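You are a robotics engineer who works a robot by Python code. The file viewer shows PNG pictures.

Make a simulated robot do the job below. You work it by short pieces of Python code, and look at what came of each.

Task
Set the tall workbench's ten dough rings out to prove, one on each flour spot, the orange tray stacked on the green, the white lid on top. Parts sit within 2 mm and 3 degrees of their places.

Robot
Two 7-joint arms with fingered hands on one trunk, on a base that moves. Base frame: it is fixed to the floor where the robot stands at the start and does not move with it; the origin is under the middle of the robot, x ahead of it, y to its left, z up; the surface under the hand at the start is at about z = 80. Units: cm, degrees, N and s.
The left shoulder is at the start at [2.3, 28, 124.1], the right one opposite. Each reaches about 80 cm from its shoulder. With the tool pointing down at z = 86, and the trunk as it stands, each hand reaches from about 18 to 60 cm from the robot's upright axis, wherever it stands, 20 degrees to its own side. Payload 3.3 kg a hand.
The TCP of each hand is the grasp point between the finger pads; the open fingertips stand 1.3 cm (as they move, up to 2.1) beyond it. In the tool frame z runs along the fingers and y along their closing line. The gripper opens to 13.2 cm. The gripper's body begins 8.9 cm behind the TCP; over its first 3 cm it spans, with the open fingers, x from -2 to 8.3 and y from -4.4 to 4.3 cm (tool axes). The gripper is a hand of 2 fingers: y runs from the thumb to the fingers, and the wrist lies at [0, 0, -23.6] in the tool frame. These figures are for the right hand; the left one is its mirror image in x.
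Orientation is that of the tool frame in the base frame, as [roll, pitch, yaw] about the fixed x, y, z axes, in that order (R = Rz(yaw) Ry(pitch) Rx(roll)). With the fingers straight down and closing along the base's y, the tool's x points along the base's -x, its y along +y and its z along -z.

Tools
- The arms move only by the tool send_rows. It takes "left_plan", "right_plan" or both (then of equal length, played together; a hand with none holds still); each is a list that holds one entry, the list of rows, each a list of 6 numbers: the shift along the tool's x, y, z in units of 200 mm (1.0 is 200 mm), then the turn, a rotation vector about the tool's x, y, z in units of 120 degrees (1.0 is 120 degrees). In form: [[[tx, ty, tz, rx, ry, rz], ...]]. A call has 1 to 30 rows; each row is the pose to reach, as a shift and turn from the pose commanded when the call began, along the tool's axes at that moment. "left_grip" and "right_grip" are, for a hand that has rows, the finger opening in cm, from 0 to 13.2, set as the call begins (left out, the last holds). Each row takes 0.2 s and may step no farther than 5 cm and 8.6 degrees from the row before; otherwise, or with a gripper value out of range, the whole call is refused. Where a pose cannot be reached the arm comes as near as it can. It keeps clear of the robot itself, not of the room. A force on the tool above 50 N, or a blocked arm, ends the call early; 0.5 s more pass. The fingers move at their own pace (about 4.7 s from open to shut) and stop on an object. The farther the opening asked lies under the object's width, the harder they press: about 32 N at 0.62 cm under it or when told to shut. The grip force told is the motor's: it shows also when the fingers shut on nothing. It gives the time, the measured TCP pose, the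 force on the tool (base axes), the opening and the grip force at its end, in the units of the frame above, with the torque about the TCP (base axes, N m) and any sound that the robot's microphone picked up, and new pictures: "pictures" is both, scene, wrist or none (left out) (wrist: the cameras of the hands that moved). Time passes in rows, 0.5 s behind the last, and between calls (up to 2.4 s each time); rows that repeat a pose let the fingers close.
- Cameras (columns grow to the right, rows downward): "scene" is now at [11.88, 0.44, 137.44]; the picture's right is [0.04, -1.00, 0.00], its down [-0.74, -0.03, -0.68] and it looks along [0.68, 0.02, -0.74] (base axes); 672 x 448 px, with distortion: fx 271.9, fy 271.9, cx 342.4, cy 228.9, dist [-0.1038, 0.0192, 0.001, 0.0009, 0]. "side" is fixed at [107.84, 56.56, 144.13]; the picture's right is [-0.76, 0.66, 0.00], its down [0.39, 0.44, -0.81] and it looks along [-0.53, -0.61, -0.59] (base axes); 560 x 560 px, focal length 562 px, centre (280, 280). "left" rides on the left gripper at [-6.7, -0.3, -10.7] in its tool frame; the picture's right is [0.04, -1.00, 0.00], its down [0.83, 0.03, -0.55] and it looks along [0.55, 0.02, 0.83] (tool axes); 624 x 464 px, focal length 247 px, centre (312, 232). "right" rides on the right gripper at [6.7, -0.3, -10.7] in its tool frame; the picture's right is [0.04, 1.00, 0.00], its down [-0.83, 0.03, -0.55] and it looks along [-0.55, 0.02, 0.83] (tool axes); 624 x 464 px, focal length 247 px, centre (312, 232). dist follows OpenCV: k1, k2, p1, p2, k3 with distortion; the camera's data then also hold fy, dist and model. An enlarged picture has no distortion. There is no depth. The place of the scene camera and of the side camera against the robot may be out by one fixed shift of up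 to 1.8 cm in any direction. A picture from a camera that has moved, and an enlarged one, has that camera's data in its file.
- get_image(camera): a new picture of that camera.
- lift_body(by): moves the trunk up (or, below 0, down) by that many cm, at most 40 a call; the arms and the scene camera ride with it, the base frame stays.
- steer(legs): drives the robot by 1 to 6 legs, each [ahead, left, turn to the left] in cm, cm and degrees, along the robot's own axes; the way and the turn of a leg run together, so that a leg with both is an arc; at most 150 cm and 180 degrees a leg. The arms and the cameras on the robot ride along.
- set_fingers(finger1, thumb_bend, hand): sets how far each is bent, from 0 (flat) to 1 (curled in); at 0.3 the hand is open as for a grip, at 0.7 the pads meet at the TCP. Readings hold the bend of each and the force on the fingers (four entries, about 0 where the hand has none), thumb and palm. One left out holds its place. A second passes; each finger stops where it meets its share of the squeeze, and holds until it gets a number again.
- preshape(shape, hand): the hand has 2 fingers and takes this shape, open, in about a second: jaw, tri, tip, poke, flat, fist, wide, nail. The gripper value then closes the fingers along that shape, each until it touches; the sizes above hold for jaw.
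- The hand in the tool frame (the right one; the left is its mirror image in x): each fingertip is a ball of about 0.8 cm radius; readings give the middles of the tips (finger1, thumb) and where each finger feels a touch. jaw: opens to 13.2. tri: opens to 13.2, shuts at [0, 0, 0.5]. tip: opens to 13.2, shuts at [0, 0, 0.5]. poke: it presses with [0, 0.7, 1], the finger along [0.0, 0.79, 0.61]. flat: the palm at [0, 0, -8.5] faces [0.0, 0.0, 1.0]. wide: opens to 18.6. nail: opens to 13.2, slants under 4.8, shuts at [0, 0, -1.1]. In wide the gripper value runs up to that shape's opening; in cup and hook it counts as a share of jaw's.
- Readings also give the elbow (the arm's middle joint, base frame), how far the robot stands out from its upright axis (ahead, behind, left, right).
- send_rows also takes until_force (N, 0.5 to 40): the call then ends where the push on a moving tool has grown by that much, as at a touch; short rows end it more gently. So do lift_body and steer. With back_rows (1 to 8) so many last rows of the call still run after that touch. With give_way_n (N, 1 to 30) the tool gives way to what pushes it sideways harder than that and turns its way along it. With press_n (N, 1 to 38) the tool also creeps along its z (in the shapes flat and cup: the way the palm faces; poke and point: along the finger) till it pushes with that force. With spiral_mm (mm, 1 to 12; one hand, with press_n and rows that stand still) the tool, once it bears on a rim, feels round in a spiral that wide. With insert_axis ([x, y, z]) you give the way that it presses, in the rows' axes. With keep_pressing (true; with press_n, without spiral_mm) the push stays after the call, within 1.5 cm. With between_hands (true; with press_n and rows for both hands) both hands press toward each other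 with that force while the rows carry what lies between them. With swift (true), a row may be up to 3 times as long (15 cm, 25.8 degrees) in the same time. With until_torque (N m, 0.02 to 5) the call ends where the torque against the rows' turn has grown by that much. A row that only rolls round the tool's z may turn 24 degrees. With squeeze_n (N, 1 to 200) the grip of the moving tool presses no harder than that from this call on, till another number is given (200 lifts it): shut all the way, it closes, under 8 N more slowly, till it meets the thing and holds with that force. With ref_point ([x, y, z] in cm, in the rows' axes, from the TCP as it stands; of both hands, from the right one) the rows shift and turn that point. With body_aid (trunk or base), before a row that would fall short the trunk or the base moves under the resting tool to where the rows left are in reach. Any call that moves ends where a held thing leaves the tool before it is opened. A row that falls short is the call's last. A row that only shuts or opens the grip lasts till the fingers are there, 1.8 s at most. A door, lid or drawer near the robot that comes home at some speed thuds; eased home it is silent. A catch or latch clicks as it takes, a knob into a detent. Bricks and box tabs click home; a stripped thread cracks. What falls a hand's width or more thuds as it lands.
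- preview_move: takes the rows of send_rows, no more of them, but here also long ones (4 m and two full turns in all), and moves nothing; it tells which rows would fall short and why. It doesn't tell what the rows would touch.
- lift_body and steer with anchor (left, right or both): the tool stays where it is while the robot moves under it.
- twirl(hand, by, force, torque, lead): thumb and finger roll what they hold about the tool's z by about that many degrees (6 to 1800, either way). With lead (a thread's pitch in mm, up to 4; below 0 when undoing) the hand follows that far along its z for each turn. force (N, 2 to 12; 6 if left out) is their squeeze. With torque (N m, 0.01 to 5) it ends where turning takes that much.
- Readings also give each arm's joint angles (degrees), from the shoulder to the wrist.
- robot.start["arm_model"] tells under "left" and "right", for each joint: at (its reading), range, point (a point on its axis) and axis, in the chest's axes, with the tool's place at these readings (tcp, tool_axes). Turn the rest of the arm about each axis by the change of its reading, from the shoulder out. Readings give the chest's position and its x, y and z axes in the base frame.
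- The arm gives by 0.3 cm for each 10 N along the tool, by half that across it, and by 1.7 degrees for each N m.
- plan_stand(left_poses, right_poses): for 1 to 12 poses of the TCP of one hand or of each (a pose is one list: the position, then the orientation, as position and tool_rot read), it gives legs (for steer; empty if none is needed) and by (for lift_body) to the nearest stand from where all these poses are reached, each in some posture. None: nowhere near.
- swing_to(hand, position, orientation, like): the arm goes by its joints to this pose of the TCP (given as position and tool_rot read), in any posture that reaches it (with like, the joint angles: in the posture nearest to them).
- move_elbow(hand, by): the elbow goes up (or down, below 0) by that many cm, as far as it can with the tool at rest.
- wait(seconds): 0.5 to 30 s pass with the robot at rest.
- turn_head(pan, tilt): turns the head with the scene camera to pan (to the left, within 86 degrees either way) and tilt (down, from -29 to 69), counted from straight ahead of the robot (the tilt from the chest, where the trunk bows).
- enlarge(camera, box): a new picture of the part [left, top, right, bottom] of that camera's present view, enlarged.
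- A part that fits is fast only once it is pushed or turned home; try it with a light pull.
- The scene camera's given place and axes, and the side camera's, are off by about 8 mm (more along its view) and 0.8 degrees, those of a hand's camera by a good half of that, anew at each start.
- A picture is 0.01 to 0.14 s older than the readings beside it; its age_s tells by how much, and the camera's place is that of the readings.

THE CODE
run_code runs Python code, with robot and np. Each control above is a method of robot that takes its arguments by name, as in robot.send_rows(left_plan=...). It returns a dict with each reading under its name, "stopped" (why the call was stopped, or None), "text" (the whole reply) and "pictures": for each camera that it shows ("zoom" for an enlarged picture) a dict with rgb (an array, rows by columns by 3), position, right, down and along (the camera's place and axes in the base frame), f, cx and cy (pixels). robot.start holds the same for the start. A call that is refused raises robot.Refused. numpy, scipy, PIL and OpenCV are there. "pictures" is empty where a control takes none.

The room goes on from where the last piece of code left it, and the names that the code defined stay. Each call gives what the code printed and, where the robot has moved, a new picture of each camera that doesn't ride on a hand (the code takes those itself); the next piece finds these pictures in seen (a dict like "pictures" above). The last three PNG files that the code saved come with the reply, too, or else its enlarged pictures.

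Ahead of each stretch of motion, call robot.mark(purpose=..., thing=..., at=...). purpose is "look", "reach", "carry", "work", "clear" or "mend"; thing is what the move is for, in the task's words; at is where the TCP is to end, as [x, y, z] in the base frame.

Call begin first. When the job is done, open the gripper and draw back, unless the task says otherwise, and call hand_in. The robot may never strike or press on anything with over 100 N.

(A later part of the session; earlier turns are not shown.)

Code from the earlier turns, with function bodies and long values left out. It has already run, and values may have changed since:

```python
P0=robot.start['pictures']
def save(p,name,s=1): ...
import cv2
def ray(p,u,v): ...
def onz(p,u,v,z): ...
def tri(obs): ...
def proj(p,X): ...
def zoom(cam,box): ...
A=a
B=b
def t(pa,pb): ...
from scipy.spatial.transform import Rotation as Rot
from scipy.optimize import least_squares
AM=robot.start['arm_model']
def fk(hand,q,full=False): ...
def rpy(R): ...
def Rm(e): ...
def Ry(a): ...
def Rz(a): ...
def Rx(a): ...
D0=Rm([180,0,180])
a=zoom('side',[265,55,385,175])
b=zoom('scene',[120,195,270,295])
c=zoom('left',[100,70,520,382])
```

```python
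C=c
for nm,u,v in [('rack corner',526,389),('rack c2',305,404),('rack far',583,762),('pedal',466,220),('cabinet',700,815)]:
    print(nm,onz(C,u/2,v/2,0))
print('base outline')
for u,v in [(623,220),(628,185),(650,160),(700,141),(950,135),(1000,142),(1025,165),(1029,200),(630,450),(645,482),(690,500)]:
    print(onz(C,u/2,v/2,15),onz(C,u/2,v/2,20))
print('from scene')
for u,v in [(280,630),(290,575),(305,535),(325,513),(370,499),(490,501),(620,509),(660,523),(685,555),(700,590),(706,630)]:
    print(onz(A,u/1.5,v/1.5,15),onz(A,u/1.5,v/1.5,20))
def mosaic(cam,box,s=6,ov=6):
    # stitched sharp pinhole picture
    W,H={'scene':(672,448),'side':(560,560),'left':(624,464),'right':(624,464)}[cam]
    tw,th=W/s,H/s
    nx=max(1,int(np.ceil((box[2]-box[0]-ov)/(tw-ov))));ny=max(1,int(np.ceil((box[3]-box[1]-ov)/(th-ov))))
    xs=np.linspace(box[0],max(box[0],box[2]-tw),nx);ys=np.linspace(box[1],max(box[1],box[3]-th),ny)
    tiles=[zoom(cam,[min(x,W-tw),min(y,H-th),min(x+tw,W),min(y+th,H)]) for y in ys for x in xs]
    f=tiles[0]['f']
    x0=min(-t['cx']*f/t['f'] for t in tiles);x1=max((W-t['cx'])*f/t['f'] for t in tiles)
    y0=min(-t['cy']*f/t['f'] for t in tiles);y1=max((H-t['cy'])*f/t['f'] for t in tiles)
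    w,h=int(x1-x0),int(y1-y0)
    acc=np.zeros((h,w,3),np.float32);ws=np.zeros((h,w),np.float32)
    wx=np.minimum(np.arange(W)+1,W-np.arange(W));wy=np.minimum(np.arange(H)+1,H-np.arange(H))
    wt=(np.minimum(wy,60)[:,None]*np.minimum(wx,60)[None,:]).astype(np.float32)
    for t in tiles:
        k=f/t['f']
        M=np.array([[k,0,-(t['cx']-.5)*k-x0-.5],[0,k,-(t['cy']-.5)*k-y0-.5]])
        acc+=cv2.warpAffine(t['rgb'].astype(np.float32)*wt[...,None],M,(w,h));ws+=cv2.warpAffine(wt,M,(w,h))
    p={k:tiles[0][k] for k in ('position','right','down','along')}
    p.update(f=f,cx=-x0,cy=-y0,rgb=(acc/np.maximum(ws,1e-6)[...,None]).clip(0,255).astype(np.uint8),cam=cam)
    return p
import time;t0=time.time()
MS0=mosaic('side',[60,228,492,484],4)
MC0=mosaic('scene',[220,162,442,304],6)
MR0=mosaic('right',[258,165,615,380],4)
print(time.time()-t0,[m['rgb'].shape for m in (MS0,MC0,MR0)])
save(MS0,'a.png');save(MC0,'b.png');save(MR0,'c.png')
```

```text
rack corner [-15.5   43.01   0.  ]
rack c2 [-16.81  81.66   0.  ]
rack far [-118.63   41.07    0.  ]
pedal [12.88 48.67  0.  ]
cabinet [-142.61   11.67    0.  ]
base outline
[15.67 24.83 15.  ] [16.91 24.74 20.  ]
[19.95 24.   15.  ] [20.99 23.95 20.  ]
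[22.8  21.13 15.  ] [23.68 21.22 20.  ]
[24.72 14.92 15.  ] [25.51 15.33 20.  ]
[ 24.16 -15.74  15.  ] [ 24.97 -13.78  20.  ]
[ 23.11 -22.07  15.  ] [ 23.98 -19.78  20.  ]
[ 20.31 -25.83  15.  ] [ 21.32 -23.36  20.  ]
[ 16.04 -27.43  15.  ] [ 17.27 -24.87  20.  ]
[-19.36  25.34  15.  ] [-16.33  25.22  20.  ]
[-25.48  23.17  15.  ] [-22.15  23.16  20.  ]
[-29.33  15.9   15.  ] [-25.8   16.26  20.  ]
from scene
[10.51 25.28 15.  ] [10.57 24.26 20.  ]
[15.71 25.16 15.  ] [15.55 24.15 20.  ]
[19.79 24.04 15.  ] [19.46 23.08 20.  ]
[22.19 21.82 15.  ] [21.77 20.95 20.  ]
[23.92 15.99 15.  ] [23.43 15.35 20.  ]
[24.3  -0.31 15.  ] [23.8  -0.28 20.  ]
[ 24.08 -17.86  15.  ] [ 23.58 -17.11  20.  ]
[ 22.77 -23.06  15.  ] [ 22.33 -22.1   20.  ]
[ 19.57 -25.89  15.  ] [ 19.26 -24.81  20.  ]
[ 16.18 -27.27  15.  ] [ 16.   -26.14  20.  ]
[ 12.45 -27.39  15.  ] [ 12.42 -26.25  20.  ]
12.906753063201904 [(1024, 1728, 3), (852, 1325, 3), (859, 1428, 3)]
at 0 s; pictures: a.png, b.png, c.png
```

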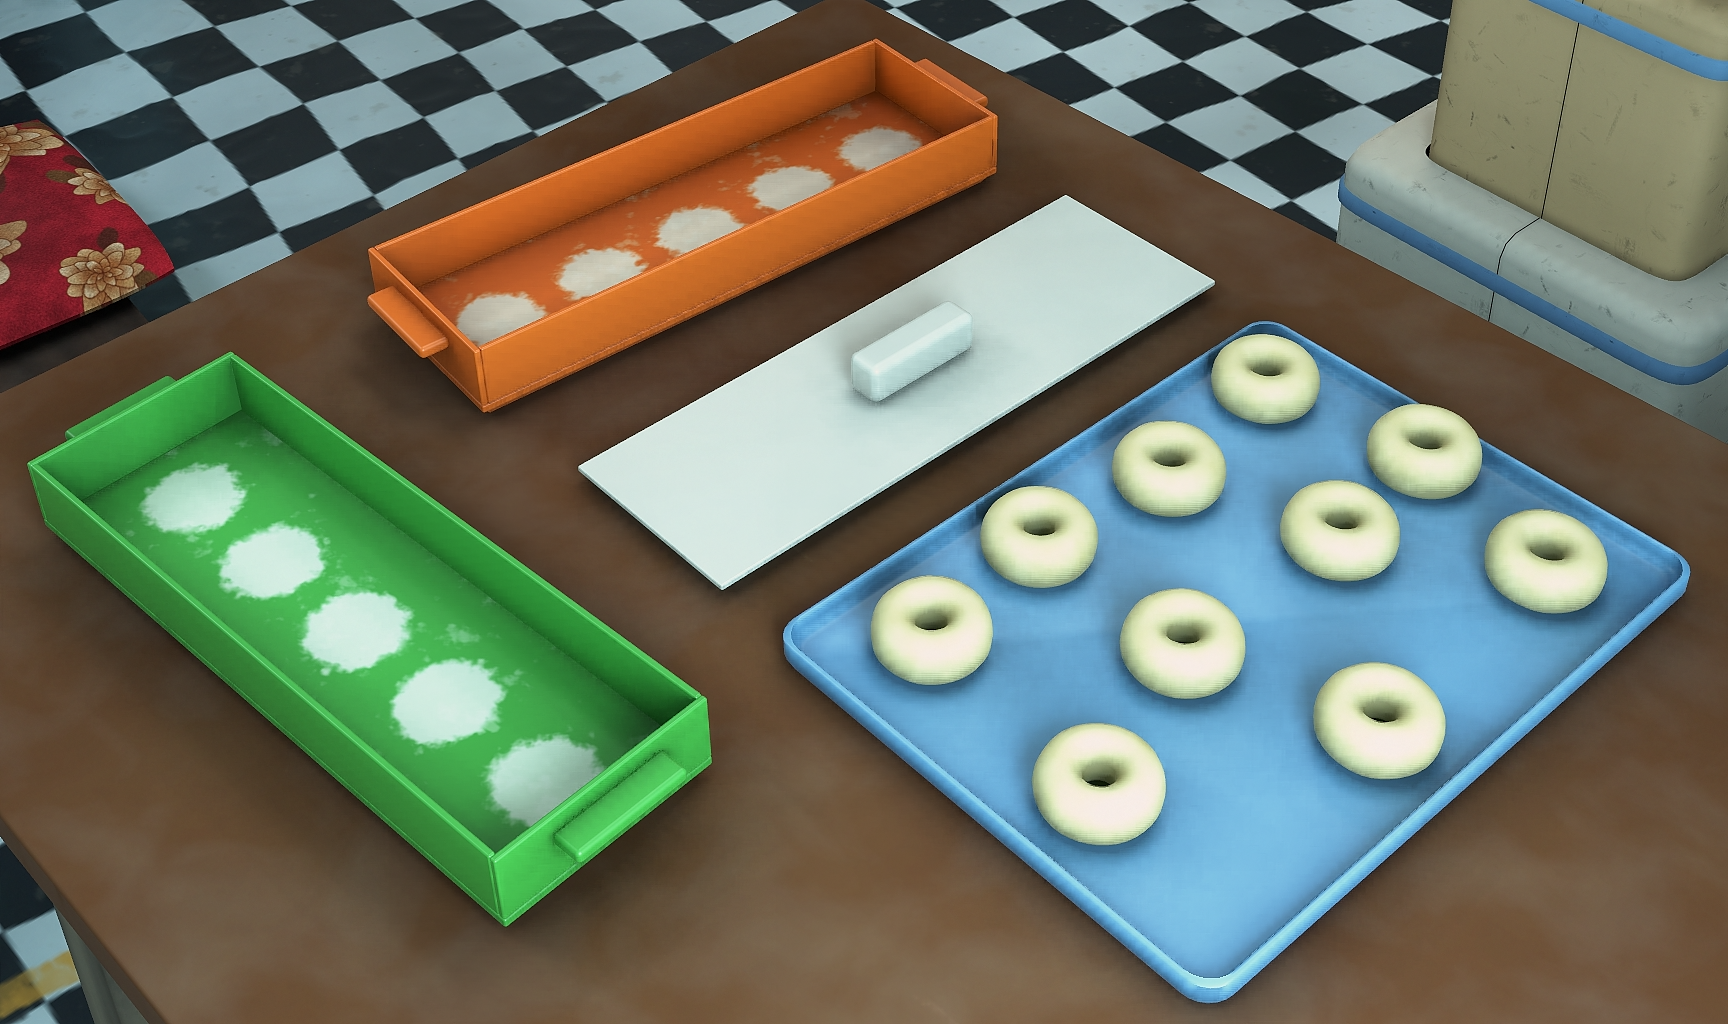

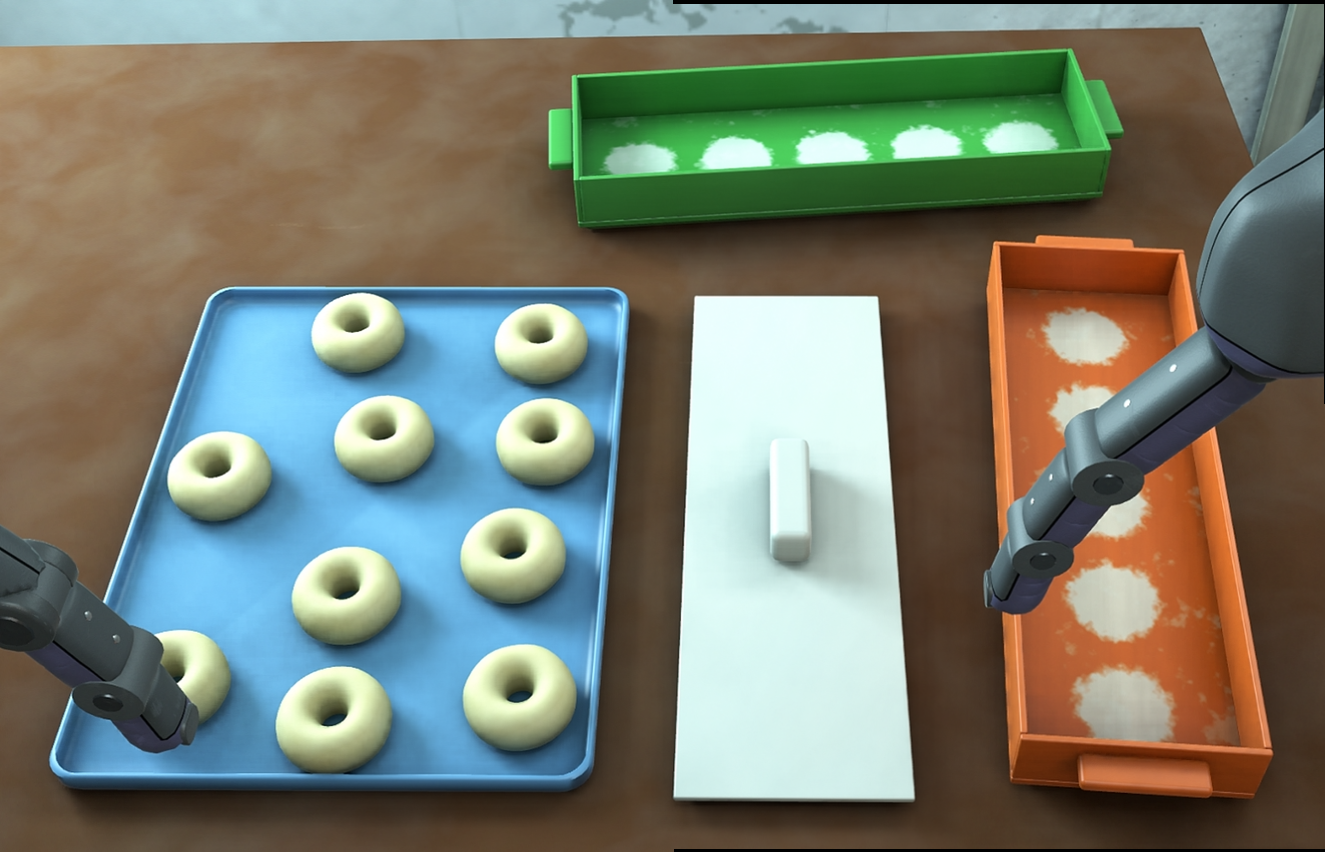

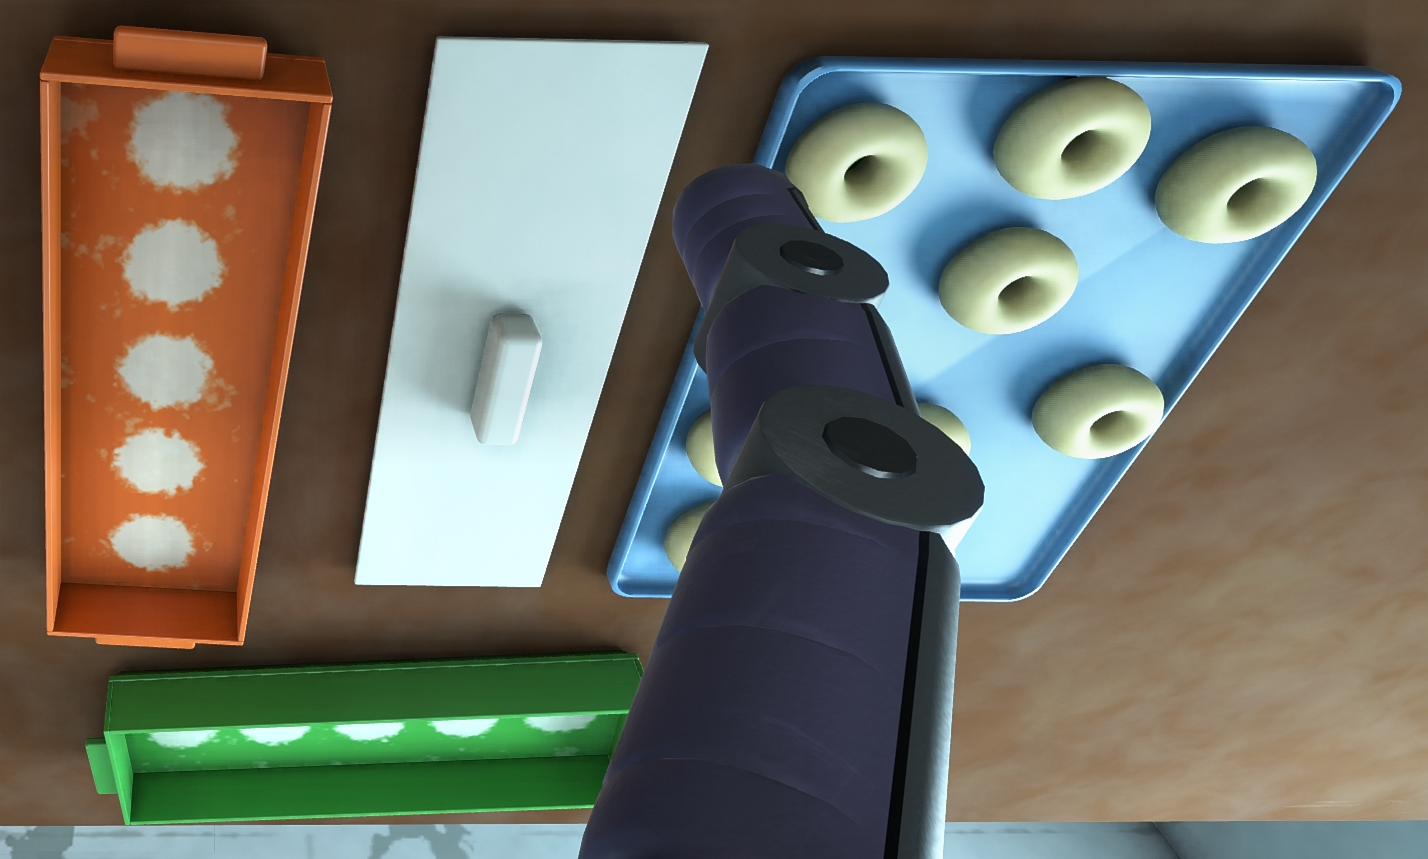

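```python
def corr(p,e):
    # e: shift (cam axes, cm) + rotvec (cam axes, deg)
    Rc=np.stack([p['right'],p['down'],p['along']],1);U,_,Vt=np.linalg.svd(Rc);Rc=U@Vt
    Rn=Rc@Rot.from_rotvec(np.radians(e[3:])).as_matrix()
    q=dict(p);q.update(position=p['position']+Rc@e[:3],right=Rn[:,0],down=Rn[:,1],along=Rn[:,2]);return q
# object frames: a along length, b across.  green: a ~ +y, b ~ -x ; orange/lid: a~+x, b~+y
pts={'S':[('g',-1,-1,1,27,463),('g',-1,1,1,231,351),('g',1,1,1,708,698),('g',1,-1,1,493,859),('g',1,-1,0,506,927),('g',1,1,0,712,763),('g',-1,-1,0,45,526),
 ('o',1,-1,1,368,249),('o',1,1,1,478,348),('o',-1,1,1,998,114),('o',-1,-1,1,877,38),('o',1,1,0,486,413),('o',-1,1,0,996,172),
 ('l',1,-1,1,578,467),('l',1,1,1,722,585),('l',-1,1,1,1215,281),('l',-1,-1,1,1066,195)],
 'C':[('g',1,-1,1,571,75),('g',-1,-1,1,1072,48),('g',-1,1,1,1112,149),('g',1,1,1,573,179),('g',1,1,0,579,228),('g',-1,1,0,1102,197),
 ('o',1,1,1,993,241),('o',1,-1,1,1185,250),('o',-1,-1,1,1274,755),('o',-1,1,1,1019,740),('o',-1,1,0,1010,784),('o',-1,-1,0,1253,799),
 ('l',1,1,1,694,296),('l',1,-1,1,878,296),('l',-1,-1,1,915,799),('l',-1,1,1,673,797)],
 'R':[('o',-1,-1,1,40,73),('o',-1,1,1,333,96),('o',1,1,1,244,646),('o',1,-1,1,47,635),('o',-1,-1,0,54,36),('o',-1,1,0,325,58),
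 ('l',-1,-1,1,436,39),('l',-1,1,1,709,45),('l',1,1,1,541,587),('l',1,-1,1,355,584),('g',-1,1,1,104,731),('g',-1,-1,1,125,825),('g',-1,1,0,109,676),('g',1,1,0,638,653)]}
cams0={'S':MS0,'C':MC0,'R':MR0}
def opt(x,o,a,b,top):
    cx,cy,yaw=x[{'g':0,'o':3,'l':6}[o]:][:3];L,W,zt,H,zl,Ll,Wl,dzo=x[9:17]
    if o=='l':L,W,z=Ll,Wl,zl
    else:z=zt-(0 if top else H)+(dzo if o=='o' else 0)
    return np.array([cx,cy,z])+Rz(yaw)@np.array([a*L/2,b*W/2,0])
def res(x):
    r=[]
    for i,k in enumerate('SCR'):
        e=x[17+6*i:23+6*i];p=corr(cams0[k],e)
        for o,a,b,tp,u,v in pts[k]: r+=list((proj(p,opt(x,o,a,b,tp))[0]-[u,v])/1.0)
        r+=list(e/(np.array([1,1,1,.5,.5,.5]) if k!='R' else np.array([.3,.3,.3,.3,.3,.3])))
    return np.array(r)
x0=np.r_[83.5,-2.4,96.8,58.3,-14.7,-2.4,57.5,-.3,1,29,9.5,83.7,3.3,80.5,29,9.5,0,np.zeros(18)]
s=least_squares(res,x0);X0=s.x;print(X0[:9],X0[9:17],X0[17:].reshape(3,6),np.sqrt(np.mean(s.fun**2)),sep='\n')
pS,pC,pR=[corr(cams0[k],X0[17+6*i:23+6*i]) for i,k in enumerate('SCR')]
ringpx=[((932,630),(541,343)),((1099,784),(358,333)),((1039,536),(545,442)),((1183,643),(384,439)),((1379,720),(219,476)),((1169,468),(513,556)),((1340,530),(346,595)),((1266,379),(519,697)),((1424,451),(334,720))]
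for a,b in ringpx: print(tri([(pS,*a),(pC,*b)]))
print(tri([(pS,1546,561),(pR,1236,184)]))
print('spots')
for uv in [(195,499),(272,561),(356,630),(448,703)]: print(onz(pS,*uv,X0[11]-X0[12]+.25))
for uv in [(183,139),(172,263),(166,370),(158,461),(153,541)]: print(onz(pR,*uv,X0[11]-X0[12]+.25))
```

```text
[ 84.48  -2.89  96.45  58.99 -15.    -2.44  58.21  -0.74   1.29]
[28.95  9.51 84.07  3.35 80.96 28.96  9.52  0.06]
[[-0.69  1.45  0.3   1.09 -0.45  0.48]
 [ 0.73 -0.1   0.75  0.6  -0.32  0.45]
 [ 0.07 -0.02 -0.21 -0.15  0.04 -0.09]]
0.717332647139645
(array([68.4 , 11.82, 81.44]), [0.03, 0.03])
(array([68.95, 21.16, 81.39]), [0.01, 0.01])
(array([61.81, 10.83, 81.43]), [0.01, 0.01])
(array([61.81, 18.5 , 81.4 ]), [0.02, 0.02])
(array([59.33, 25.74, 81.39]), [0.01, 0.01])
(array([55.03, 11.46, 81.42]), [0.01, 0.01])
(array([52.7 , 18.45, 81.43]), [0.02, 0.02])
(array([47.75, 10.28, 81.44]), [0.03, 0.03])
(array([46.45, 17.68, 81.43]), [0.03, 0.03])
(array([48.01, 24.87, 81.38]), [0.04, 0.04])
spots
[ 85.65 -13.89  80.97]
[85.05 -8.53 80.97]
[84.47 -3.02 80.97]
[83.82  2.48 80.97]
[ 48.04 -14.54  80.97]
[ 53.55 -14.85  80.97]
[ 59.08 -15.    80.97]
[ 64.52 -15.29  80.97]
[ 69.97 -15.48  80.97]
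at 0 s; pictures: none, as the robot has not moved
```

```python
T,Rt,p=fk('left',[0]*7,True);print(T,Rt,p,sep='\n')
def axes0(hand):
    m=AM[hand];R=np.eye(3);out=[]
    for i in range(7):
        ax=np.array(m['axis'][i]);ax/=np.linalg.norm(ax);out.append(R@ax)
        R=R@Rot.from_rotvec(ax*np.radians(-m['at'][i])).as_matrix()
    return np.array(out)
print(axes0('left'))
pSc=corr(P0['scene'],X0[23:29])
print('edge',onz(pSc,478,323,80.2),onz(pSc,250,328,80.2),onz(pSc,7,322,80.2),onz(pSc,422,165,80.2))
Ac=corr(A,X0[23:29]);Bc=corr(B,X0[29:35])
for nm,pa,pb in [('pinkR',(830,507),(80,121)),('pinkL',(549,441),(358,190)),('leg',(533,427),(371,210))]:
    print(nm,tri([(Ac,pa[0]/1.5,pa[1]/1.5),(Bc,pb[0]/1.5,pb[1]/1.5)]),onz(Bc,pb[0]/1.5,pb[1]/1.5,0))
print(onz(Bc,900/1.5,210/1.5,5))
for kw in [dict(left_poses=[[84.5,-2.9,84,*rpy(Ry(-15)@D0)]]),dict(left_poses=[[80,-2.9,84,*rpy(D0)]]),dict(left_poses=[[82,-2.9,84,*rpy(D0)]])]:
    o=robot.plan_stand(**kw);print(o['legs'],o['by'])
```

```text
[  1.82  27.99 -79.53]
[[ 0.  1.  0.]
 [ 1. -0.  0.]
 [ 0.  0. -1.]]
[[  1.52  21.34   0.1 ]
 [  1.53  27.95   0.1 ]
 [  1.56  27.95  -8.63]
 [  4.47  27.96 -29.01]
 [  1.72  27.96 -48.82]
 [  1.74  27.97 -55.9 ]
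 [  1.76  27.97 -61.4 ]]
[[ 0. -1. -0.]
 [ 1.  0.  0.]
 [-0. -0.  1.]
 [ 0. -1. -0.]
 [ 1. -0.  0.]
 [ 0. -1. -0.]
 [-0. -0.  1.]]
edge [ 37.99 -28.87  80.2 ] [35.55 21.23 80.2 ] [32.41 83.41 80.2 ] [ 99.13 -26.41  80.2 ]
pinkR (array([ 28.01, -49.1 ,   5.93]), [0.25, 0.25]) [ 27.74 -51.29  -0.  ]
pinkL (array([34.75, -8.84,  5.19]), [0.23, 0.23]) [34.74 -8.79  0.  ]
leg (array([37.39, -6.49,  0.82]), [0.08, 0.08]) [37.38 -6.5   0.  ]
[33.64 74.52  5.  ]
[[0.0, 0.0, -90.0]] -10.0
[[0.0, 0.0, -90.0]] -10.0
None None
at 0 s; pictures: scene, side
```

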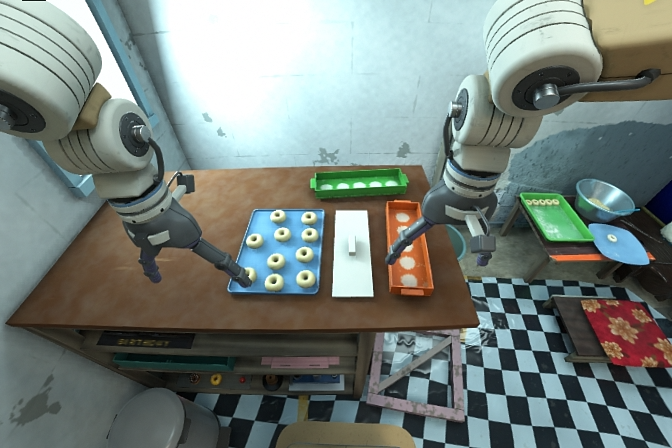

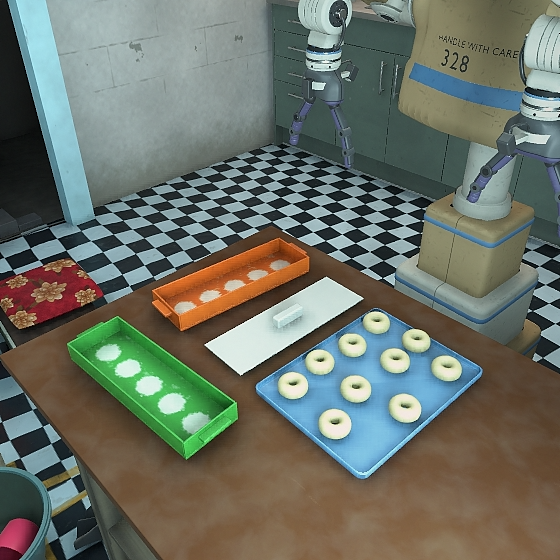

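```python
KIN={}
for h in AM:
    T,Rt,p=fk(h,[0]*7,True);KIN[h]=(axes0(h),p,T,Rt,np.array(AM[h]['range']))
def rod(a,t):
    K=np.array([[0,-a[2],a[1]],[a[2],0,-a[0]],[-a[1],a[0],0]]);return np.eye(3)+np.sin(t)*K+(1-np.cos(t))*K@K
def fkj(h,q):
    ax,p,T0,R0,_=KIN[h];R=np.eye(3);t=np.zeros(3);P=np.zeros((7,3));Ax=np.zeros((7,3))
    for i in range(7):
        P[i]=R@p[i]+t;Ax[i]=R@ax[i];Ri=rod(ax[i],np.radians(q[i]));t=t+R@(p[i]-Ri@p[i]);R=R@Ri
    T=R@T0+t
    return T,R@R0,np.vstack([np.cross(Ax,T-P).T,Ax.T*20]),P
def ik(h,T,R,q,it=60,null=0.3):
    q=np.array(q,float);lim=KIN[h][4];mid=lim.mean(1);half=(lim[:,1]-lim[:,0])/2
    for k in range(it):
        t,r,J,P=fkj(h,q);e=np.r_[T-t,20*Rot.from_matrix(R@r.T).as_rotvec()]
        n=np.linalg.norm(e)
        Jp=J.T@np.linalg.inv(J@J.T+(0.05+min(n,10)*.5)*np.eye(6))
        g=np.exp((lim[:,0]-q)/12)-np.exp((q-lim[:,1])/12)
        N=np.linalg.svd(J)[2][-1]
        dq=Jp@e+(null*N*(N@g) if k<it-8 else 0)
        m=np.abs(dq).max()
        if m>.3:dq*=.3/m
        q=np.clip(q+np.degrees(dq),lim[:,0],lim[:,1])
    t,r,J,P=fkj(h,q);e=np.r_[T-t,20*Rot.from_matrix(R@r.T).as_rotvec()]
    return q,np.linalg.norm(e),np.min(np.minimum(q-lim[:,0],lim[:,1]-q)[:6]),P
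CH0=np.array(robot.start['chest position']);CA0=np.array(robot.start['chest axes']).T
def chest(st):
    cx,cy,th,l=st;return np.array([cx,cy,l])+Rz(th)@CH0,Rz(th)@CA0
def ikw(h,st,T,R,q,**k):
    c,Rc=chest(st);q,e,m,P=ik(h,Rc.T@(np.array(T)-c),Rc.T@R,q,**k);return q,e,m,P@Rc.T+c
KIN['left'][4][6]=[-400,400];KIN['right'][4][6]=[-400,400]
tg={'g0':(85.7,-13.8,82.5),'g2':(84.5,-2.9,82.5),'g4':(83.2,8,82.5),'g2hi':(84.5,-2.9,94),'r1':(69,21.2,82.5),'r4':(59.3,25.7,82.5),'r7':(47.7,10.3,82.5),'r8':(46.5,17.7,82.5),'r8hi':(46.5,17.7,90),'r9':(48,24.9,82.5),'o0':(48,-14.5,82.5),'o2':(59,-15,82.5),'o4':(70,-15.5,82.5),'lid':(58.2,-.7,83)}
for st in [(7,8,-88,-10),(7,14,-88,-5)]:
    print(st)
    for k,T in tg.items():
        out=[]
        for q0 in ([30,50,60,50,0,-80,0],[110,50,-110,100,-60,20,-90],[-20,70,-10,90,-50,-20,0],[110,80,-140,40,-40,60,0]):
            q,e,m,P=ikw('left',st,T,Rz(180)@D0,q0)
            if e<.1 and not any(np.abs(q-o[0])[:6].max()<10 for o in out):out.append((q,m,P[3]))
        print(k,*[f'{o[0].round().astype(int)} m{o[1]:.0f} el{o[2].round().astype(int)}' for o in out],sep=' | ')
```

```text
(7, 8, -88, -10)
g0 | [ 43  59  47  29 -25 -98 -47] m17 el[ 62  -3 106]
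g2 | [  19   50   76   61  -17 -114  -67] m1 el[59  2 98] | [ 102   79 -134   19  -80   32 -330] m4 el[ 64   0 114] | [-17 103 -33  50 -54  41  60] m30 el[ 64   4 118]
g4 | [  37  111  -88   64  -50   36 -306] m34 el[ 63  12 121]
g2hi
r1 | [  32  137 -120  107  -10   21 -297] m10 el[ 57  19 130]
r4 | [  23  135 -142  123   17   10 -305] m5 el[ 57  17 131]
r7
r8
r8hi
r9
o0 | [ 120   75 -128  137  -78   -2 -213] m6 el[ 63  -2 117]
o2 | [-16 116 -12 118 -52   9 120] m26 el[ 62   1 125]
o4 | [-21 114 -17  91 -50  22  98] m33 el[ 62   1 124]
lid | [  36  124  -69  138  -51   -1 -252] m6 el[ 60  15 126]
(7, 14, -88, -5)
g0
g2 | [ 25  54  68  39 -41 -98 -39] m17 el[ 60   6 106] | [  81   69 -140   19  -57   52 -304] m7 el[ 62   2 115] | [-62 110 -20  48 -10  50  99] m4 el[ 63   4 121]
g4 | [  10   43   87   65  -22 -110  -69] m5 el[ 57  10 100] | [  60   98  -94   51  -64   25 -313] m20 el[ 64  15 119] | [-47  82  41  34 -82   3  27] m2 el[ 64  14 116]
g2hi | [-32 116 -30  50 -41  56  76] m31 el[ 62   5 127]
r1 | [  48  131 -114  108  -28   11 -295] m16 el[ 58  27 130]
r4 | [  23  126 -132  126   13   -2 -296] m15 el[ 60  21 133]
r7
r8
r8hi
r9
o0 | [ 103   64 -122  118  -69   -5 -221] m15 el[ 61  -1 121]
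o2 | [ 102   75 -120   98  -71    0 -249] m13 el[ 63   4 120]
o4 | [  99   73 -120   67  -70   11 -276] m14 el[ 63   2 119]
lid | [  51  104  -75  127  -65   -7 -249] m17 el[ 64  16 122]
at 0 s; pictures: none, as the robot has not moved
```

```python
def best(st,T,R,seeds):
    b=None
    for q0 in seeds:
        q,e,m,P=ikw('left',st,T,R,q0,it=50)
        if e<.1 and (b is None or m>b[1]): b=(q,m,P[3])
    return b
t1={'r5':(55,11.5),'r7':(47.7,10.3),'r8':(46.5,17.7),'r9':(48,24.9),'mid':(48,-2),'o0':(48,-14.5),'o4':(70,-15.5)}
seeds=([110,50,-110,100,-60,20,-90],[60,90,-90,90,-60,10,-90])
t0=time.time()
for st in [(0,0,-45,-10),(0,0,-60,-10),(0,-5,-60,-10),(0,-5,-60,-5),(0,0,-60,-5),(0,0,-70,-5),(0,0,-70,-10),(-2,0,-75,-8),(-4,3,-87,-10),(-4,3,-87,-5),(0,0,-87,-5),(0,0,-87,0)]:
    print(st,[(k,(lambda b:None if b is None else round(b[1]))(best(st,(*T,z),Rz(90)@D0,seeds))) for k,T in t1.items() for z in (82.5,88)])
t2={'r0':(68.4,11.8,82.5),'r1':(69,21.2,82.5),'r2':(61.8,10.8,88),'r4':(59.3,25.7,88),'g0':(85.7,-13.8,83),'g1':(85.1,-8.4,83),'g2':(84.5,-2.9,83),'g2h':(84.5,-2.9,92),'g4':(83.2,8,83),'o2':(59,-15,88),'lid':(58.2,-.7,83),'lidh':(59,-.7,92)}
seeds=([100,70,-120,50,-70,20,-90],[40,100,-90,70,-60,20,-90],[-10,105,-35,60,-55,35,-90])
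for st in [(6,cy,-87,l) for cy in (0,3,6) for l in (-6,-10,-14)]:
    print(st,[(k,(lambda b:None if b is None else round(b[1]))(best(st,T,Rz(90)@D0,seeds))) for k,T in t2.items()])
print(time.time()-t0)
```

```text
(0, 0, -45, -10) [('r5', 7), ('r5', 2), ('r7', 7), ('r7', 3), ('r8', None), ('r8', 5), ('r9', 14), ('r9', 11), ('mid', 18), ('mid', 16), ('o0', 21), ('o0', 20), ('o4', None), ('o4', None)]
(0, 0, -60, -10) [('r5', 20), ('r5', 17), ('r7', 1), ('r7', None), ('r8', 0), ('r8', None), ('r9', 10), ('r9', 3), ('mid', 7), ('mid', 2), ('o0', 17), ('o0', 15), ('o4', None), ('o4', None)]
(0, -5, -60, -10) [('r5', 20), ('r5', 18), ('r7', 2), ('r7', None), ('r8', 5), ('r8', 2), ('r9', 8), ('r9', None), ('mid', None), ('mid', None), ('o0', 14), ('o0', 11), ('o4', 12), ('o4', 7)]
(0, -5, -60, -5) [('r5', 25), ('r5', 20), ('r7', 7), ('r7', 1), ('r8', 10), ('r8', 4), ('r9', 18), ('r9', 7), ('mid', 8), ('mid', None), ('o0', 17), ('o0', 14), ('o4', 18), ('o4', 12)]
(0, 0, -60, -5) [('r5', 23), ('r5', 19), ('r7', 7), ('r7', 1), ('r8', 6), ('r8', 0), ('r9', 15), ('r9', 10), ('mid', 13), ('mid', 7), ('o0', 19), ('o0', 17), ('o4', None), ('o4', None)]
(0, 0, -70, -5) [('r5', 20), ('r5', 15), ('r7', 3), ('r7', None), ('r8', 6), ('r8', 1), ('r9', 17), ('r9', 13), ('mid', 8), ('mid', 2), ('o0', 15), ('o0', 11), ('o4', 16), ('o4', 10)]
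(0, 0, -70, -10) [('r5', 16), ('r5', 13), ('r7', None), ('r7', None), ('r8', 1), ('r8', None), ('r9', 13), ('r9', 8), ('mid', 2), ('mid', None), ('o0', 11), ('o0', 7), ('o4', 11), ('o4', 5)]
(-2, 0, -75, -8) [('r5', 17), ('r5', 10), ('r7', 4), ('r7', 0), ('r8', 8), ('r8', 4), ('r9', 17), ('r9', 17), ('mid', 6), ('mid', 2), ('o0', 7), ('o0', 0), ('o4', 11), ('o4', 4)]
(-4, 3, -87, -10) [('r5', 10), ('r5', None), ('r7', 8), ('r7', None), ('r8', 11), ('r8', 9), ('r9', 2), ('r9', 1), ('mid', 6), ('mid', 3), ('o0', 18), ('o0', 16), ('o4', 3), ('o4', None)]
(-4, 3, -87, -5) [('r5', 19), ('r5', 9), ('r7', 12), ('r7', 7), ('r8', 7), ('r8', 11), ('r9', 1), ('r9', 2), ('mid', 11), ('mid', 6), ('o0', 14), ('o0', 18), ('o4', 14), ('o4', 2)]
(0, 0, -87, -5) [('r5', 21), ('r5', 15), ('r7', 7), ('r7', 2), ('r8', None), ('r8', None), ('r9', None), ('r9', None), ('mid', 2), ('mid', None), ('o0', 11), ('o0', 5), ('o4', 13), ('o4', 26)]
(0, 0, -87, 0) [('r5', 13), ('r5', 21), ('r7', 5), ('r7', 7), ('r8', None), ('r8', None), ('r9', None), ('r9', None), ('mid', 9), ('mid', 1), ('o0', 18), ('o0', 10), ('o4', 25), ('o4', 12)]
(6, 0, -87, -6) [('r0', 18), ('r1', 11), ('r2', 13), ('r4', 1), ('g0', 3), ('g1', 31), ('g2', 38), ('g2h', 34), ('g4', 33), ('o2', 16), ('lid', 9), ('lidh', 4)]
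(6, 0, -87, -10) [('r0', 12), ('r1', 11), ('r2', 8), ('r4', 0), ('g0', 19), ('g1', 42), ('g2', 38), ('g2h', 30), ('g4', 34), ('o2', 14), ('lid', 5), ('lidh', 1)]
(6, 0, -87, -14) [('r0', 6), ('r1', 9), ('r2', None), ('r4', None), ('g0', 27), ('g1', 37), ('g2', 36), ('g2h', 26), ('g4', 30), ('o2', 14), ('lid', 3), ('lidh', None)]
(6, 3, -87, -6) [('r0', 18), ('r1', 14), ('r2', 8), ('r4', 3), ('g0', None), ('g1', 17), ('g2', 41), ('g2h', 35), ('g4', 39), ('o2', 20), ('lid', 9), ('lidh', 5)]
(6, 3, -87, -10) [('r0', 12), ('r1', 13), ('r2', None), ('r4', 2), ('g0', 18), ('g1', 31), ('g2', 38), ('g2h', 30), ('g4', 35), ('o2', 19), ('lid', 6), ('lidh', 5)]
(6, 3, -87, -14) [('r0', 5), ('r1', 10), ('r2', None), ('r4', 1), ('g0', 19), ('g1', 36), ('g2', 36), ('g2h', 26), ('g4', 31), ('o2', 19), ('lid', 3), ('lidh', 3)]
(6, 6, -87, -6) [('r0', 19), ('r1', 17), ('r2', 5), ('r4', 5), ('g0', None), ('g1', 6), ('g2', 34), ('g2h', 35), ('g4', 41), ('o2', 25), ('lid', 11), ('lidh', 6)]
(6, 6, -87, -10) [('r0', 12), ('r1', 13), ('r2', None), ('r4', 5), ('g0', 19), ('g1', 20), ('g2', 40), ('g2h', 30), ('g4', 36), ('o2', 23), ('lid', 7), ('lidh', 6)]
(6, 6, -87, -14) [('r0', 6), ('r1', 9), ('r2', None), ('r4', 3), ('g0', 15), ('g1', 28), ('g2', 36), ('g2h', 26), ('g4', 32), ('o2', 21), ('lid', 5), ('lidh', 7)]
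9.001543521881104
at 0 s; pictures: none, as the robot has not moved
```

```python
def arc(a,l,th):
    h=np.radians(th)/2;k=np.sin(h)/h if th else 1
    return k*(Rz(th/2)@[a,l,0])[:2]
for leg in [(1,-10,-65),(1,-10,-68),(1,-9,-70),(1,-12,-70)]:
  for l in (0,-4):
    st=(*arc(*leg).round(1),leg[2],l)
    print(leg,np.array(st),[(k,(lambda b:None if b is None else round(b[1]))(best(st,(*T,z),Rz(0)@D0,seeds[:2])))  for k,T in t1.items() for z in (82.5,88)])
from scipy.ndimage import map_coordinates,gaussian_filter1d,gaussian_filter
def rays(p,uv):
    uv=np.atleast_2d(uv);d=p['along']+np.outer((uv[:,0]-p['cx'])/p['f'],p['right'])+np.outer((uv[:,1]-p['cy'])/p['f'],p['down'])
    return d/np.linalg.norm(d,axis=1,keepdims=True)
def edge_search(img,uv,n,w,sig=1.0,off=4):
    # returns subpixel edge, strength, inside colour, outside colour (n points outward)
    s=np.arange(-w-off-3,w+off+3.01,.5);tg=np.stack([-n[:,1],n[:,0]],1)
    prof=0
    for k in (-2,-1,0,1,2):
        P=uv[:,None]+s[None,:,None]*n[:,None]+k*tg[:,None]
        prof=prof+np.stack([map_coordinates(img[...,c],[P[...,1]-.5,P[...,0]-.5],order=1,output=float,mode='nearest') for c in range(3)],-1)/5
    g=np.linalg.norm(gaussian_filter1d(prof,sig*2,axis=1,order=1),axis=2)*2
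    gm=g*(np.abs(s)<=w);i=gm.argmax(1);ar=np.arange(len(i));i=np.clip(i,2*off+1,len(s)-2*off-2)
    a,b,c=g[ar,i-1],g[ar,i],g[ar,i+1];d=np.clip(.5*(a-c)/np.minimum(a-2*b+c,-1e-6),-1,1)
    e=uv+(s[i]+d*.5)[:,None]*n
    H,W=img.shape[:2];ok=(e[:,0]>6)&(e[:,0]<W-6)&(e[:,1]>6)&(e[:,1]<H-6)&(np.abs(s[i])<w-.4)
    return e,b*ok,prof[ar,i-2*off],prof[ar,i+2*off]
def hsv(c): return cv2.cvtColor((np.clip(c,0,255)[None]/255).astype(np.float32),cv2.COLOR_RGB2HSV)[0]
def isclass(c,k):
    h,s,v=hsv(c).T
    if k=='ring':return (h>35)&(h<100)&(s>.1)&(s<.6)&(v>.2)
    if k=='g':return (h>95)&(h<150)&(s>.4)
    if k=='o':return (h>5)&(h<35)&(s>.5)&(v>.25)
    if k=='l':return (s<.2)&(v>.45)
    if k=='b':return (h>190)&(h<220)&(s>.25)
TH=np.linspace(0,2*np.pi,240,endpoint=False);CIR=np.stack([np.cos(TH),np.sin(TH),0*TH],1)
def ring_dist(p,uv,c,Rr,r,hz,Rt=np.eye(3)):
    S=np.diag([1,1,r/hz])@Rt.T
    o=S@(p['position']-c);d=rays(p,uv)@S.T;d/=np.linalg.norm(d,axis=1,keepdims=True)
    V=Rr*CIR-o;D2=(V**2).sum(1)[None]-(d@V.T)**2
    return np.sqrt(np.maximum(D2.min(1),0))-r
def ring_outline(p,c,Rr,r,hz,n=72,Rt=np.eye(3)):
    ph=np.linspace(0,2*np.pi,48,endpoint=False)
    X=((Rr+r*np.cos(ph))[:,None,None]*CIR[None,::2]+np.array([0,0,1])*hz*np.sin(ph)[:,None,None]).reshape(-1,3)@Rt.T+c
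    uv=proj(p,X);a=np.linspace(0,2*np.pi,n,endpoint=False);N=np.stack([np.cos(a),np.sin(a)],1)
    return uv[(uv@N.T).argmax(0)],N
def ring_edges(p,c,dims,w,Rt=np.eye(3),n=72):
    uv,N=ring_outline(p,c,*dims,Rt=Rt,n=n);e,g,ci,co=edge_search(p['rgb'],uv,N,w)
    return e[(g>4)&isclass(ci,'ring')&~isclass(co,'ring')]
rings=np.array([tri([(pS,*a),(pC,*b)])[0] for a,b in ringpx]+[[48.01,24.87,81.4]])
dims=[1.35,.9,1.0];zr=81.4
for w in (10,4):
    E=[[ring_edges(p,np.r_[c[:2],zr],dims,w) for c in rings] for p in (pS,pC,pR)]
    def rr(x): return np.concatenate([ring_dist(p,E[k][i],np.r_[x[2*i:2*i+2],x[20]],*x[21:]) for k,p in enumerate((pS,pC,pR)) for i in range(10) if len(E[k][i])])
    s=least_squares(rr,np.r_[rings[:,:2].ravel(),zr,dims],loss='soft_l1',f_scale=.02)
    rings[:,:2]=s.x[:20].reshape(10,2);zr=rings[:,2]=s.x[20];dims=s.x[21:];print(zr,dims,np.median(np.abs(s.fun)),len(s.fun))
print(rings)
print([round(float(np.median(ring_dist(pS,E[0][i],rings[i],*dims))),3) for i in range(10)])
def ortho(p,x0,x1,y0,y1,z,k=30):
    # picture with +x up, +y left
    X,Y=np.meshgrid(x1-(np.arange(int((x1-x0)*k))+.5)/k,y1-(np.arange(int((y1-y0)*k))+.5)/k,indexing='ij')
    uv=proj(p,np.stack([X.ravel(),Y.ravel(),np.full(X.size,z)],1)).reshape(*X.shape,2).astype(np.float32)-.5
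    return cv2.remap(p['rgb'],uv[...,0],uv[...,1],cv2.INTER_LINEAR)
save(np.hstack([ortho(pS,42,74,5,31,81.2,25),ortho(pC,42,74,5,31,81.2,25)]),'a.png')
```

```text
(1, -10, -65) [ -4.3  -8.5 -65.    0. ] [('r5', 36), ('r5', 28), ('r7', 24), ('r7', 17), ('r8', 28), ('r8', 19), ('r9', 21), ('r9', 22), ('mid', 22), ('mid', 15), ('o0', 20), ('o0', 11), ('o4', 8), ('o4', 12)]
(1, -10, -65) [ -4.3  -8.5 -65.   -4. ] [('r5', 30), ('r5', 22), ('r7', 19), ('r7', 13), ('r8', 22), ('r8', 11), ('r9', 24), ('r9', 16), ('mid', 17), ('mid', 11), ('o0', 14), ('o0', 6), ('o4', 12), ('o4', 10)]
(1, -10, -68) [ -4.5  -8.3 -68.    0. ] [('r5', 34), ('r5', 25), ('r7', 24), ('r7', 17), ('r8', 28), ('r8', 20), ('r9', 14), ('r9', 19), ('mid', 21), ('mid', 14), ('o0', 20), ('o0', 9), ('o4', 16), ('o4', 16)]
(1, -10, -68) [ -4.5  -8.3 -68.   -4. ] [('r5', 27), ('r5', 19), ('r7', 19), ('r7', 12), ('r8', 23), ('r8', 13), ('r9', 16), ('r9', 17), ('mid', 16), ('mid', 10), ('o0', 12), ('o0', 2), ('o4', 18), ('o4', 10)]
(1, -9, -70) [ -4.1  -7.5 -70.    0. ] [('r5', 33), ('r5', 23), ('r7', 23), ('r7', 16), ('r8', 25), ('r8', 21), ('r9', 11), ('r9', 14), ('mid', 20), ('mid', 12), ('o0', 20), ('o0', 8), ('o4', 23), ('o4', 15)]
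(1, -9, -70) [ -4.1  -7.5 -70.   -4. ] [('r5', 26), ('r5', 16), ('r7', 17), ('r7', 11), ('r8', 23), ('r8', 15), ('r9', 14), ('r9', 17), ('mid', 14), ('mid', 8), ('o0', 11), ('o0', None), ('o4', 17), ('o4', 9)]
(1, -12, -70) [ -5.7  -9.8 -70.    0. ] [('r5', 34), ('r5', 24), ('r7', 27), ('r7', 19), ('r8', 22), ('r8', 22), ('r9', 12), ('r9', 13), ('mid', 23), ('mid', 16), ('o0', 20), ('o0', 7), ('o4', 15), ('o4', 17)]
(1, -12, -70) [ -5.7  -9.8 -70.   -4. ] [('r5', 26), ('r5', 17), ('r7', 22), ('r7', 11), ('r8', 24), ('r8', 16), ('r9', 12), ('r9', 16), ('mid', 18), ('mid', 12), ('o0', 10), ('o0', None), ('o4', 17), ('o4', 10)]
81.3555764401938 [2.31 0.01 0.78] 0.00475700284784544 1372
81.4839289634472 [2.31 0.01 0.68] 0.003097172260134636 496
[[68.37 11.79 81.48]
 [68.93 21.14 81.48]
 [61.8  10.82 81.48]
 [61.78 18.48 81.48]
 [59.21 25.66 81.48]
 [55.03 11.46 81.48]
 [52.62 18.39 81.48]
 [47.69 10.22 81.48]
 [46.43 17.69 81.48]
 [48.12 24.84 81.48]]
[-0.002, -0.004, -0.001, -0.002, 0.001, -0.002, -0.001, 0.001, -0.0, -0.001]
at 0 s; pictures: a.png
```

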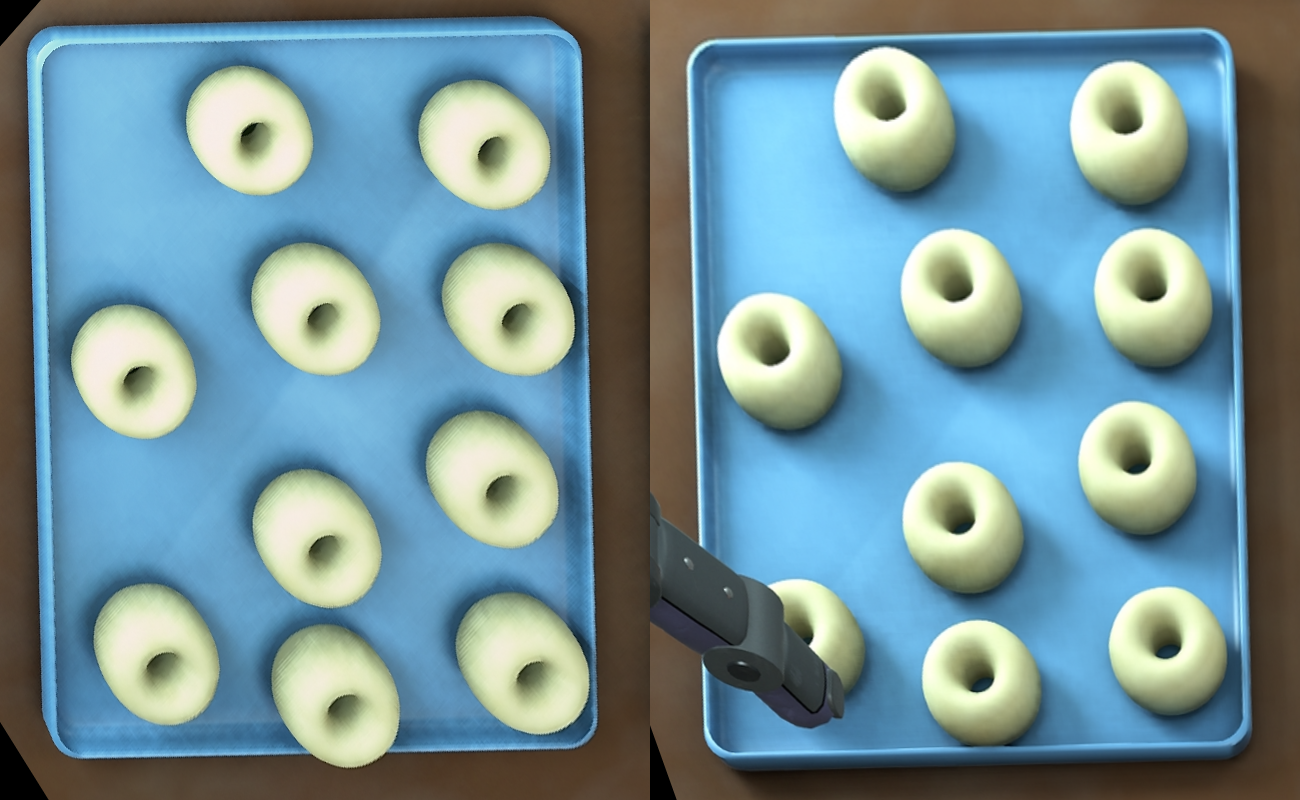

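```python
PH=np.linspace(-np.pi/2,np.pi/2,19)
def ring_pts(Rr,r,hz): return ((Rr+r*np.cos(PH))[:,None,None]*CIR[None,::3]+np.array([0,0,1])*hz*np.sin(PH)[:,None,None]).reshape(-1,3)
def ring_edges(p,c,dims,w,Rt=np.eye(3),n=72,bg=None):
    uv,N=ring_outline(p,c,*dims,Rt=Rt,n=n);e,g,ci,co=edge_search(p['rgb'],uv,N,w)
    m=(g>4)&isclass(ci,'ring')&(~isclass(co,'ring') if bg is None else isclass(co,bg))
    return e[m],N[m]
def ring_res(p,E,c,dims,Rt=np.eye(3)):
    e,N=E
    if not len(e):return np.zeros(0)
    uv=proj(p,ring_pts(*dims)@Rt.T+c)
    return ((e*N).sum(1)-(uv@N.T).max(0))*((c-p['position'])@p['along'])/p['f']
rings=np.array([tri([(pS,*a),(pC,*b)])[0] for a,b in ringpx]+[[48.01,24.87,81.4]])
dims=[1.35,.9,1.0];zr=81.4
for w in (10,4):
    E=[[ring_edges(p,np.r_[c[:2],zr],dims,w,bg='b') for c in rings] for p in (pS,pC,pR)]
    def rr(x): return np.concatenate([ring_res(p,E[k][i],np.r_[x[2*i:2*i+2],x[20]],x[21:]) for k,p in enumerate((pS,pC,pR)) for i in range(10)])
    s=least_squares(rr,np.r_[rings[:,:2].ravel(),zr,dims],loss='soft_l1',f_scale=.02)
    rings[:,:2]=s.x[:20].reshape(10,2);zr=rings[:,2]=s.x[20];dims=s.x[21:];print(zr,dims,np.median(np.abs(s.fun)),len(s.fun))
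print(rings)
print([round(float(np.median(ring_res(pS,E[0][i],rings[i],dims))),3) for i in range(10)])
# lid handle
print(tri([(pS,910,334),(pC,790,488),(pR,511,392)]))
# finger joints of the right hand
a=zoom('side',[265,55,385,175]);pa=corr(a,X0[17:23]);pr=corr(P0['right'],X0[29:35])
Tr=np.array(robot.start['right_position']);Rr_=Rm(robot.start['right_tool_rot'])
for uv,uv2 in [((811,257),(1042,561)),((871,447),(1107,485))]:
    X,e=tri([(pR,*uv),(pC,*uv2)]);print(Rr_.T@(X-Tr),e)
```

```text
81.41974294819894 [1.81 0.5  0.89] 0.017376322831220134 1288
81.42128873813628 [1.81 0.5  0.89] 0.017401628952993718 1299
[[68.39 11.81 81.42]
 [68.95 21.16 81.42]
 [61.82 10.84 81.42]
 [61.83 18.51 81.42]
 [59.34 25.76 81.42]
 [55.06 11.47 81.42]
 [52.69 18.45 81.42]
 [47.75 10.27 81.42]
 [46.45 17.72 81.42]
 [48.1  24.85 81.42]]
[-0.005, -0.004, -0.007, -0.004, -0.004, -0.007, -0.004, -0.004, -0.003, -0.006]
(array([58.17, -0.76, 82.81]), [0.12, 0.03, 0.1])
[ 0.98  6.7  -1.59] [0.01, 0.01]
[ 1.09  5.56 -4.77] [0.02, 0.02]
at 0 s; pictures: 069_zoom.png
```

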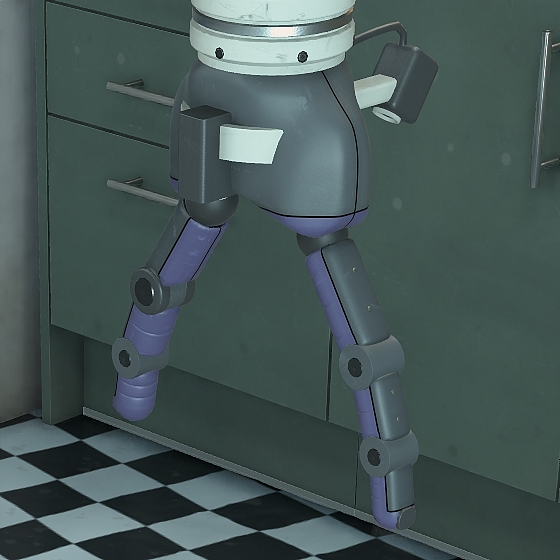

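```python
S={}
def upd(o,pr=True):
    S.update({k:v for k,v in o.items() if k!='pictures'})
    if pr: print('t',o['clock'],'stop',o['stopped'],'pos',o['left_position'],'rot',o['left_tool_rot'],'F',o['left_ft_force'],'gap',o['left_finger_gap'],'gf',o['left_gripper_force'],'\n   tips',o['left_fingertips'],'ff',o['left_finger forces'],'q',o['left_joint angles'])
    return o
def pose(): return np.array(S['left_position'],float),Rm(S['left_tool_rot'])
end=np.r_[arc(1,-10,-68),0]+Rz(-68)@np.array(robot.start['left_position'])
robot.mark(purpose='reach',thing='dough rings',at=end.round(1).tolist())
o=upd(robot.steer(legs=[[1,-10,-68]]));print(o['text'])
pl=robot.get_image(camera='left')['pictures']['left'];save(pl,'a.png',1.5)
```

```text
t 3.2 stop None pos [29.55, -31.0, 102.86] rot [-180.0, -0.1, 111.6] F [0.0, -0.3, -0.6] gap 13.17 gf 0.1 
   tips [[0.01, 7.45, 0.47], [0.01, -7.44, 0.42]] ff [0.0, 0.0, 0.0, 0.0, 0.1, 0.0] q [116.2, 34.9, -99.9, 120.4, -83.7, 20.1, -95.2]
clock: 3.2
left_position: [29.55, -31.0, 102.86]
left_tool_rot: [-180.0, -0.1, 111.6]
left_ft_force: [0.0, -0.3, -0.6]
left_moment: [0.0, 0.0, -0.01]
left_finger_gap: 13.17
left_gripper_force: 0.1
left_shape: jaw
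left_bend: [0.3, 0.3]
left_finger forces: [0.0, 0.0, 0.0, 0.0, 0.1, 0.0]
left_fingertips: [[0.01, 7.45, 0.47], [0.01, -7.44, 0.42]]
left_joint angles: [116.2, 34.9, -99.9, 120.4, -83.7, 20.1, -95.2]
left_elbow: [44.26, -16.54, 134.5]
right_position: [-3.34, -49.16, 102.94]
right_tool_rot: [180.0, -0.1, 111.5]
right_ft_force: [-0.1, 0.1, 0.3]
right_moment: [0.02, 0.03, -0.02]
right_finger_gap: 13.2
right_gripper_force: 0.0
right_shape: jaw
right_bend: [0.3, 0.3]
right_finger forces: [0.0, 0.1, 0.0, 0.1, 0.0, 0.0]
right_fingertips: [[0.02, 7.4, 0.49], [0.0, -7.42, 0.59]]
right_joint angles: [121.7, 12.3, -112.9, 99.1, -69.6, 27.1, 85.6]
right_elbow: [-23.86, -45.98, 138.25]
trunk travel left (down, up): [-52.2, 23.9]
robot x, y, heading: [-4.49, -8.03, -68.2]
stands out: [42.8, 29.8, 48.6, 37.8]
chest position: [-4.4, -9.11, 123.86]
chest axes: [[0.3674, -0.9299, -0.019], [0.9301, 0.3674, 0.0002], [0.0068, -0.0178, 0.9998]]
head pan, tilt: [2.1, 47.2]
at 3 s; pictures: scene, side, a.png
```

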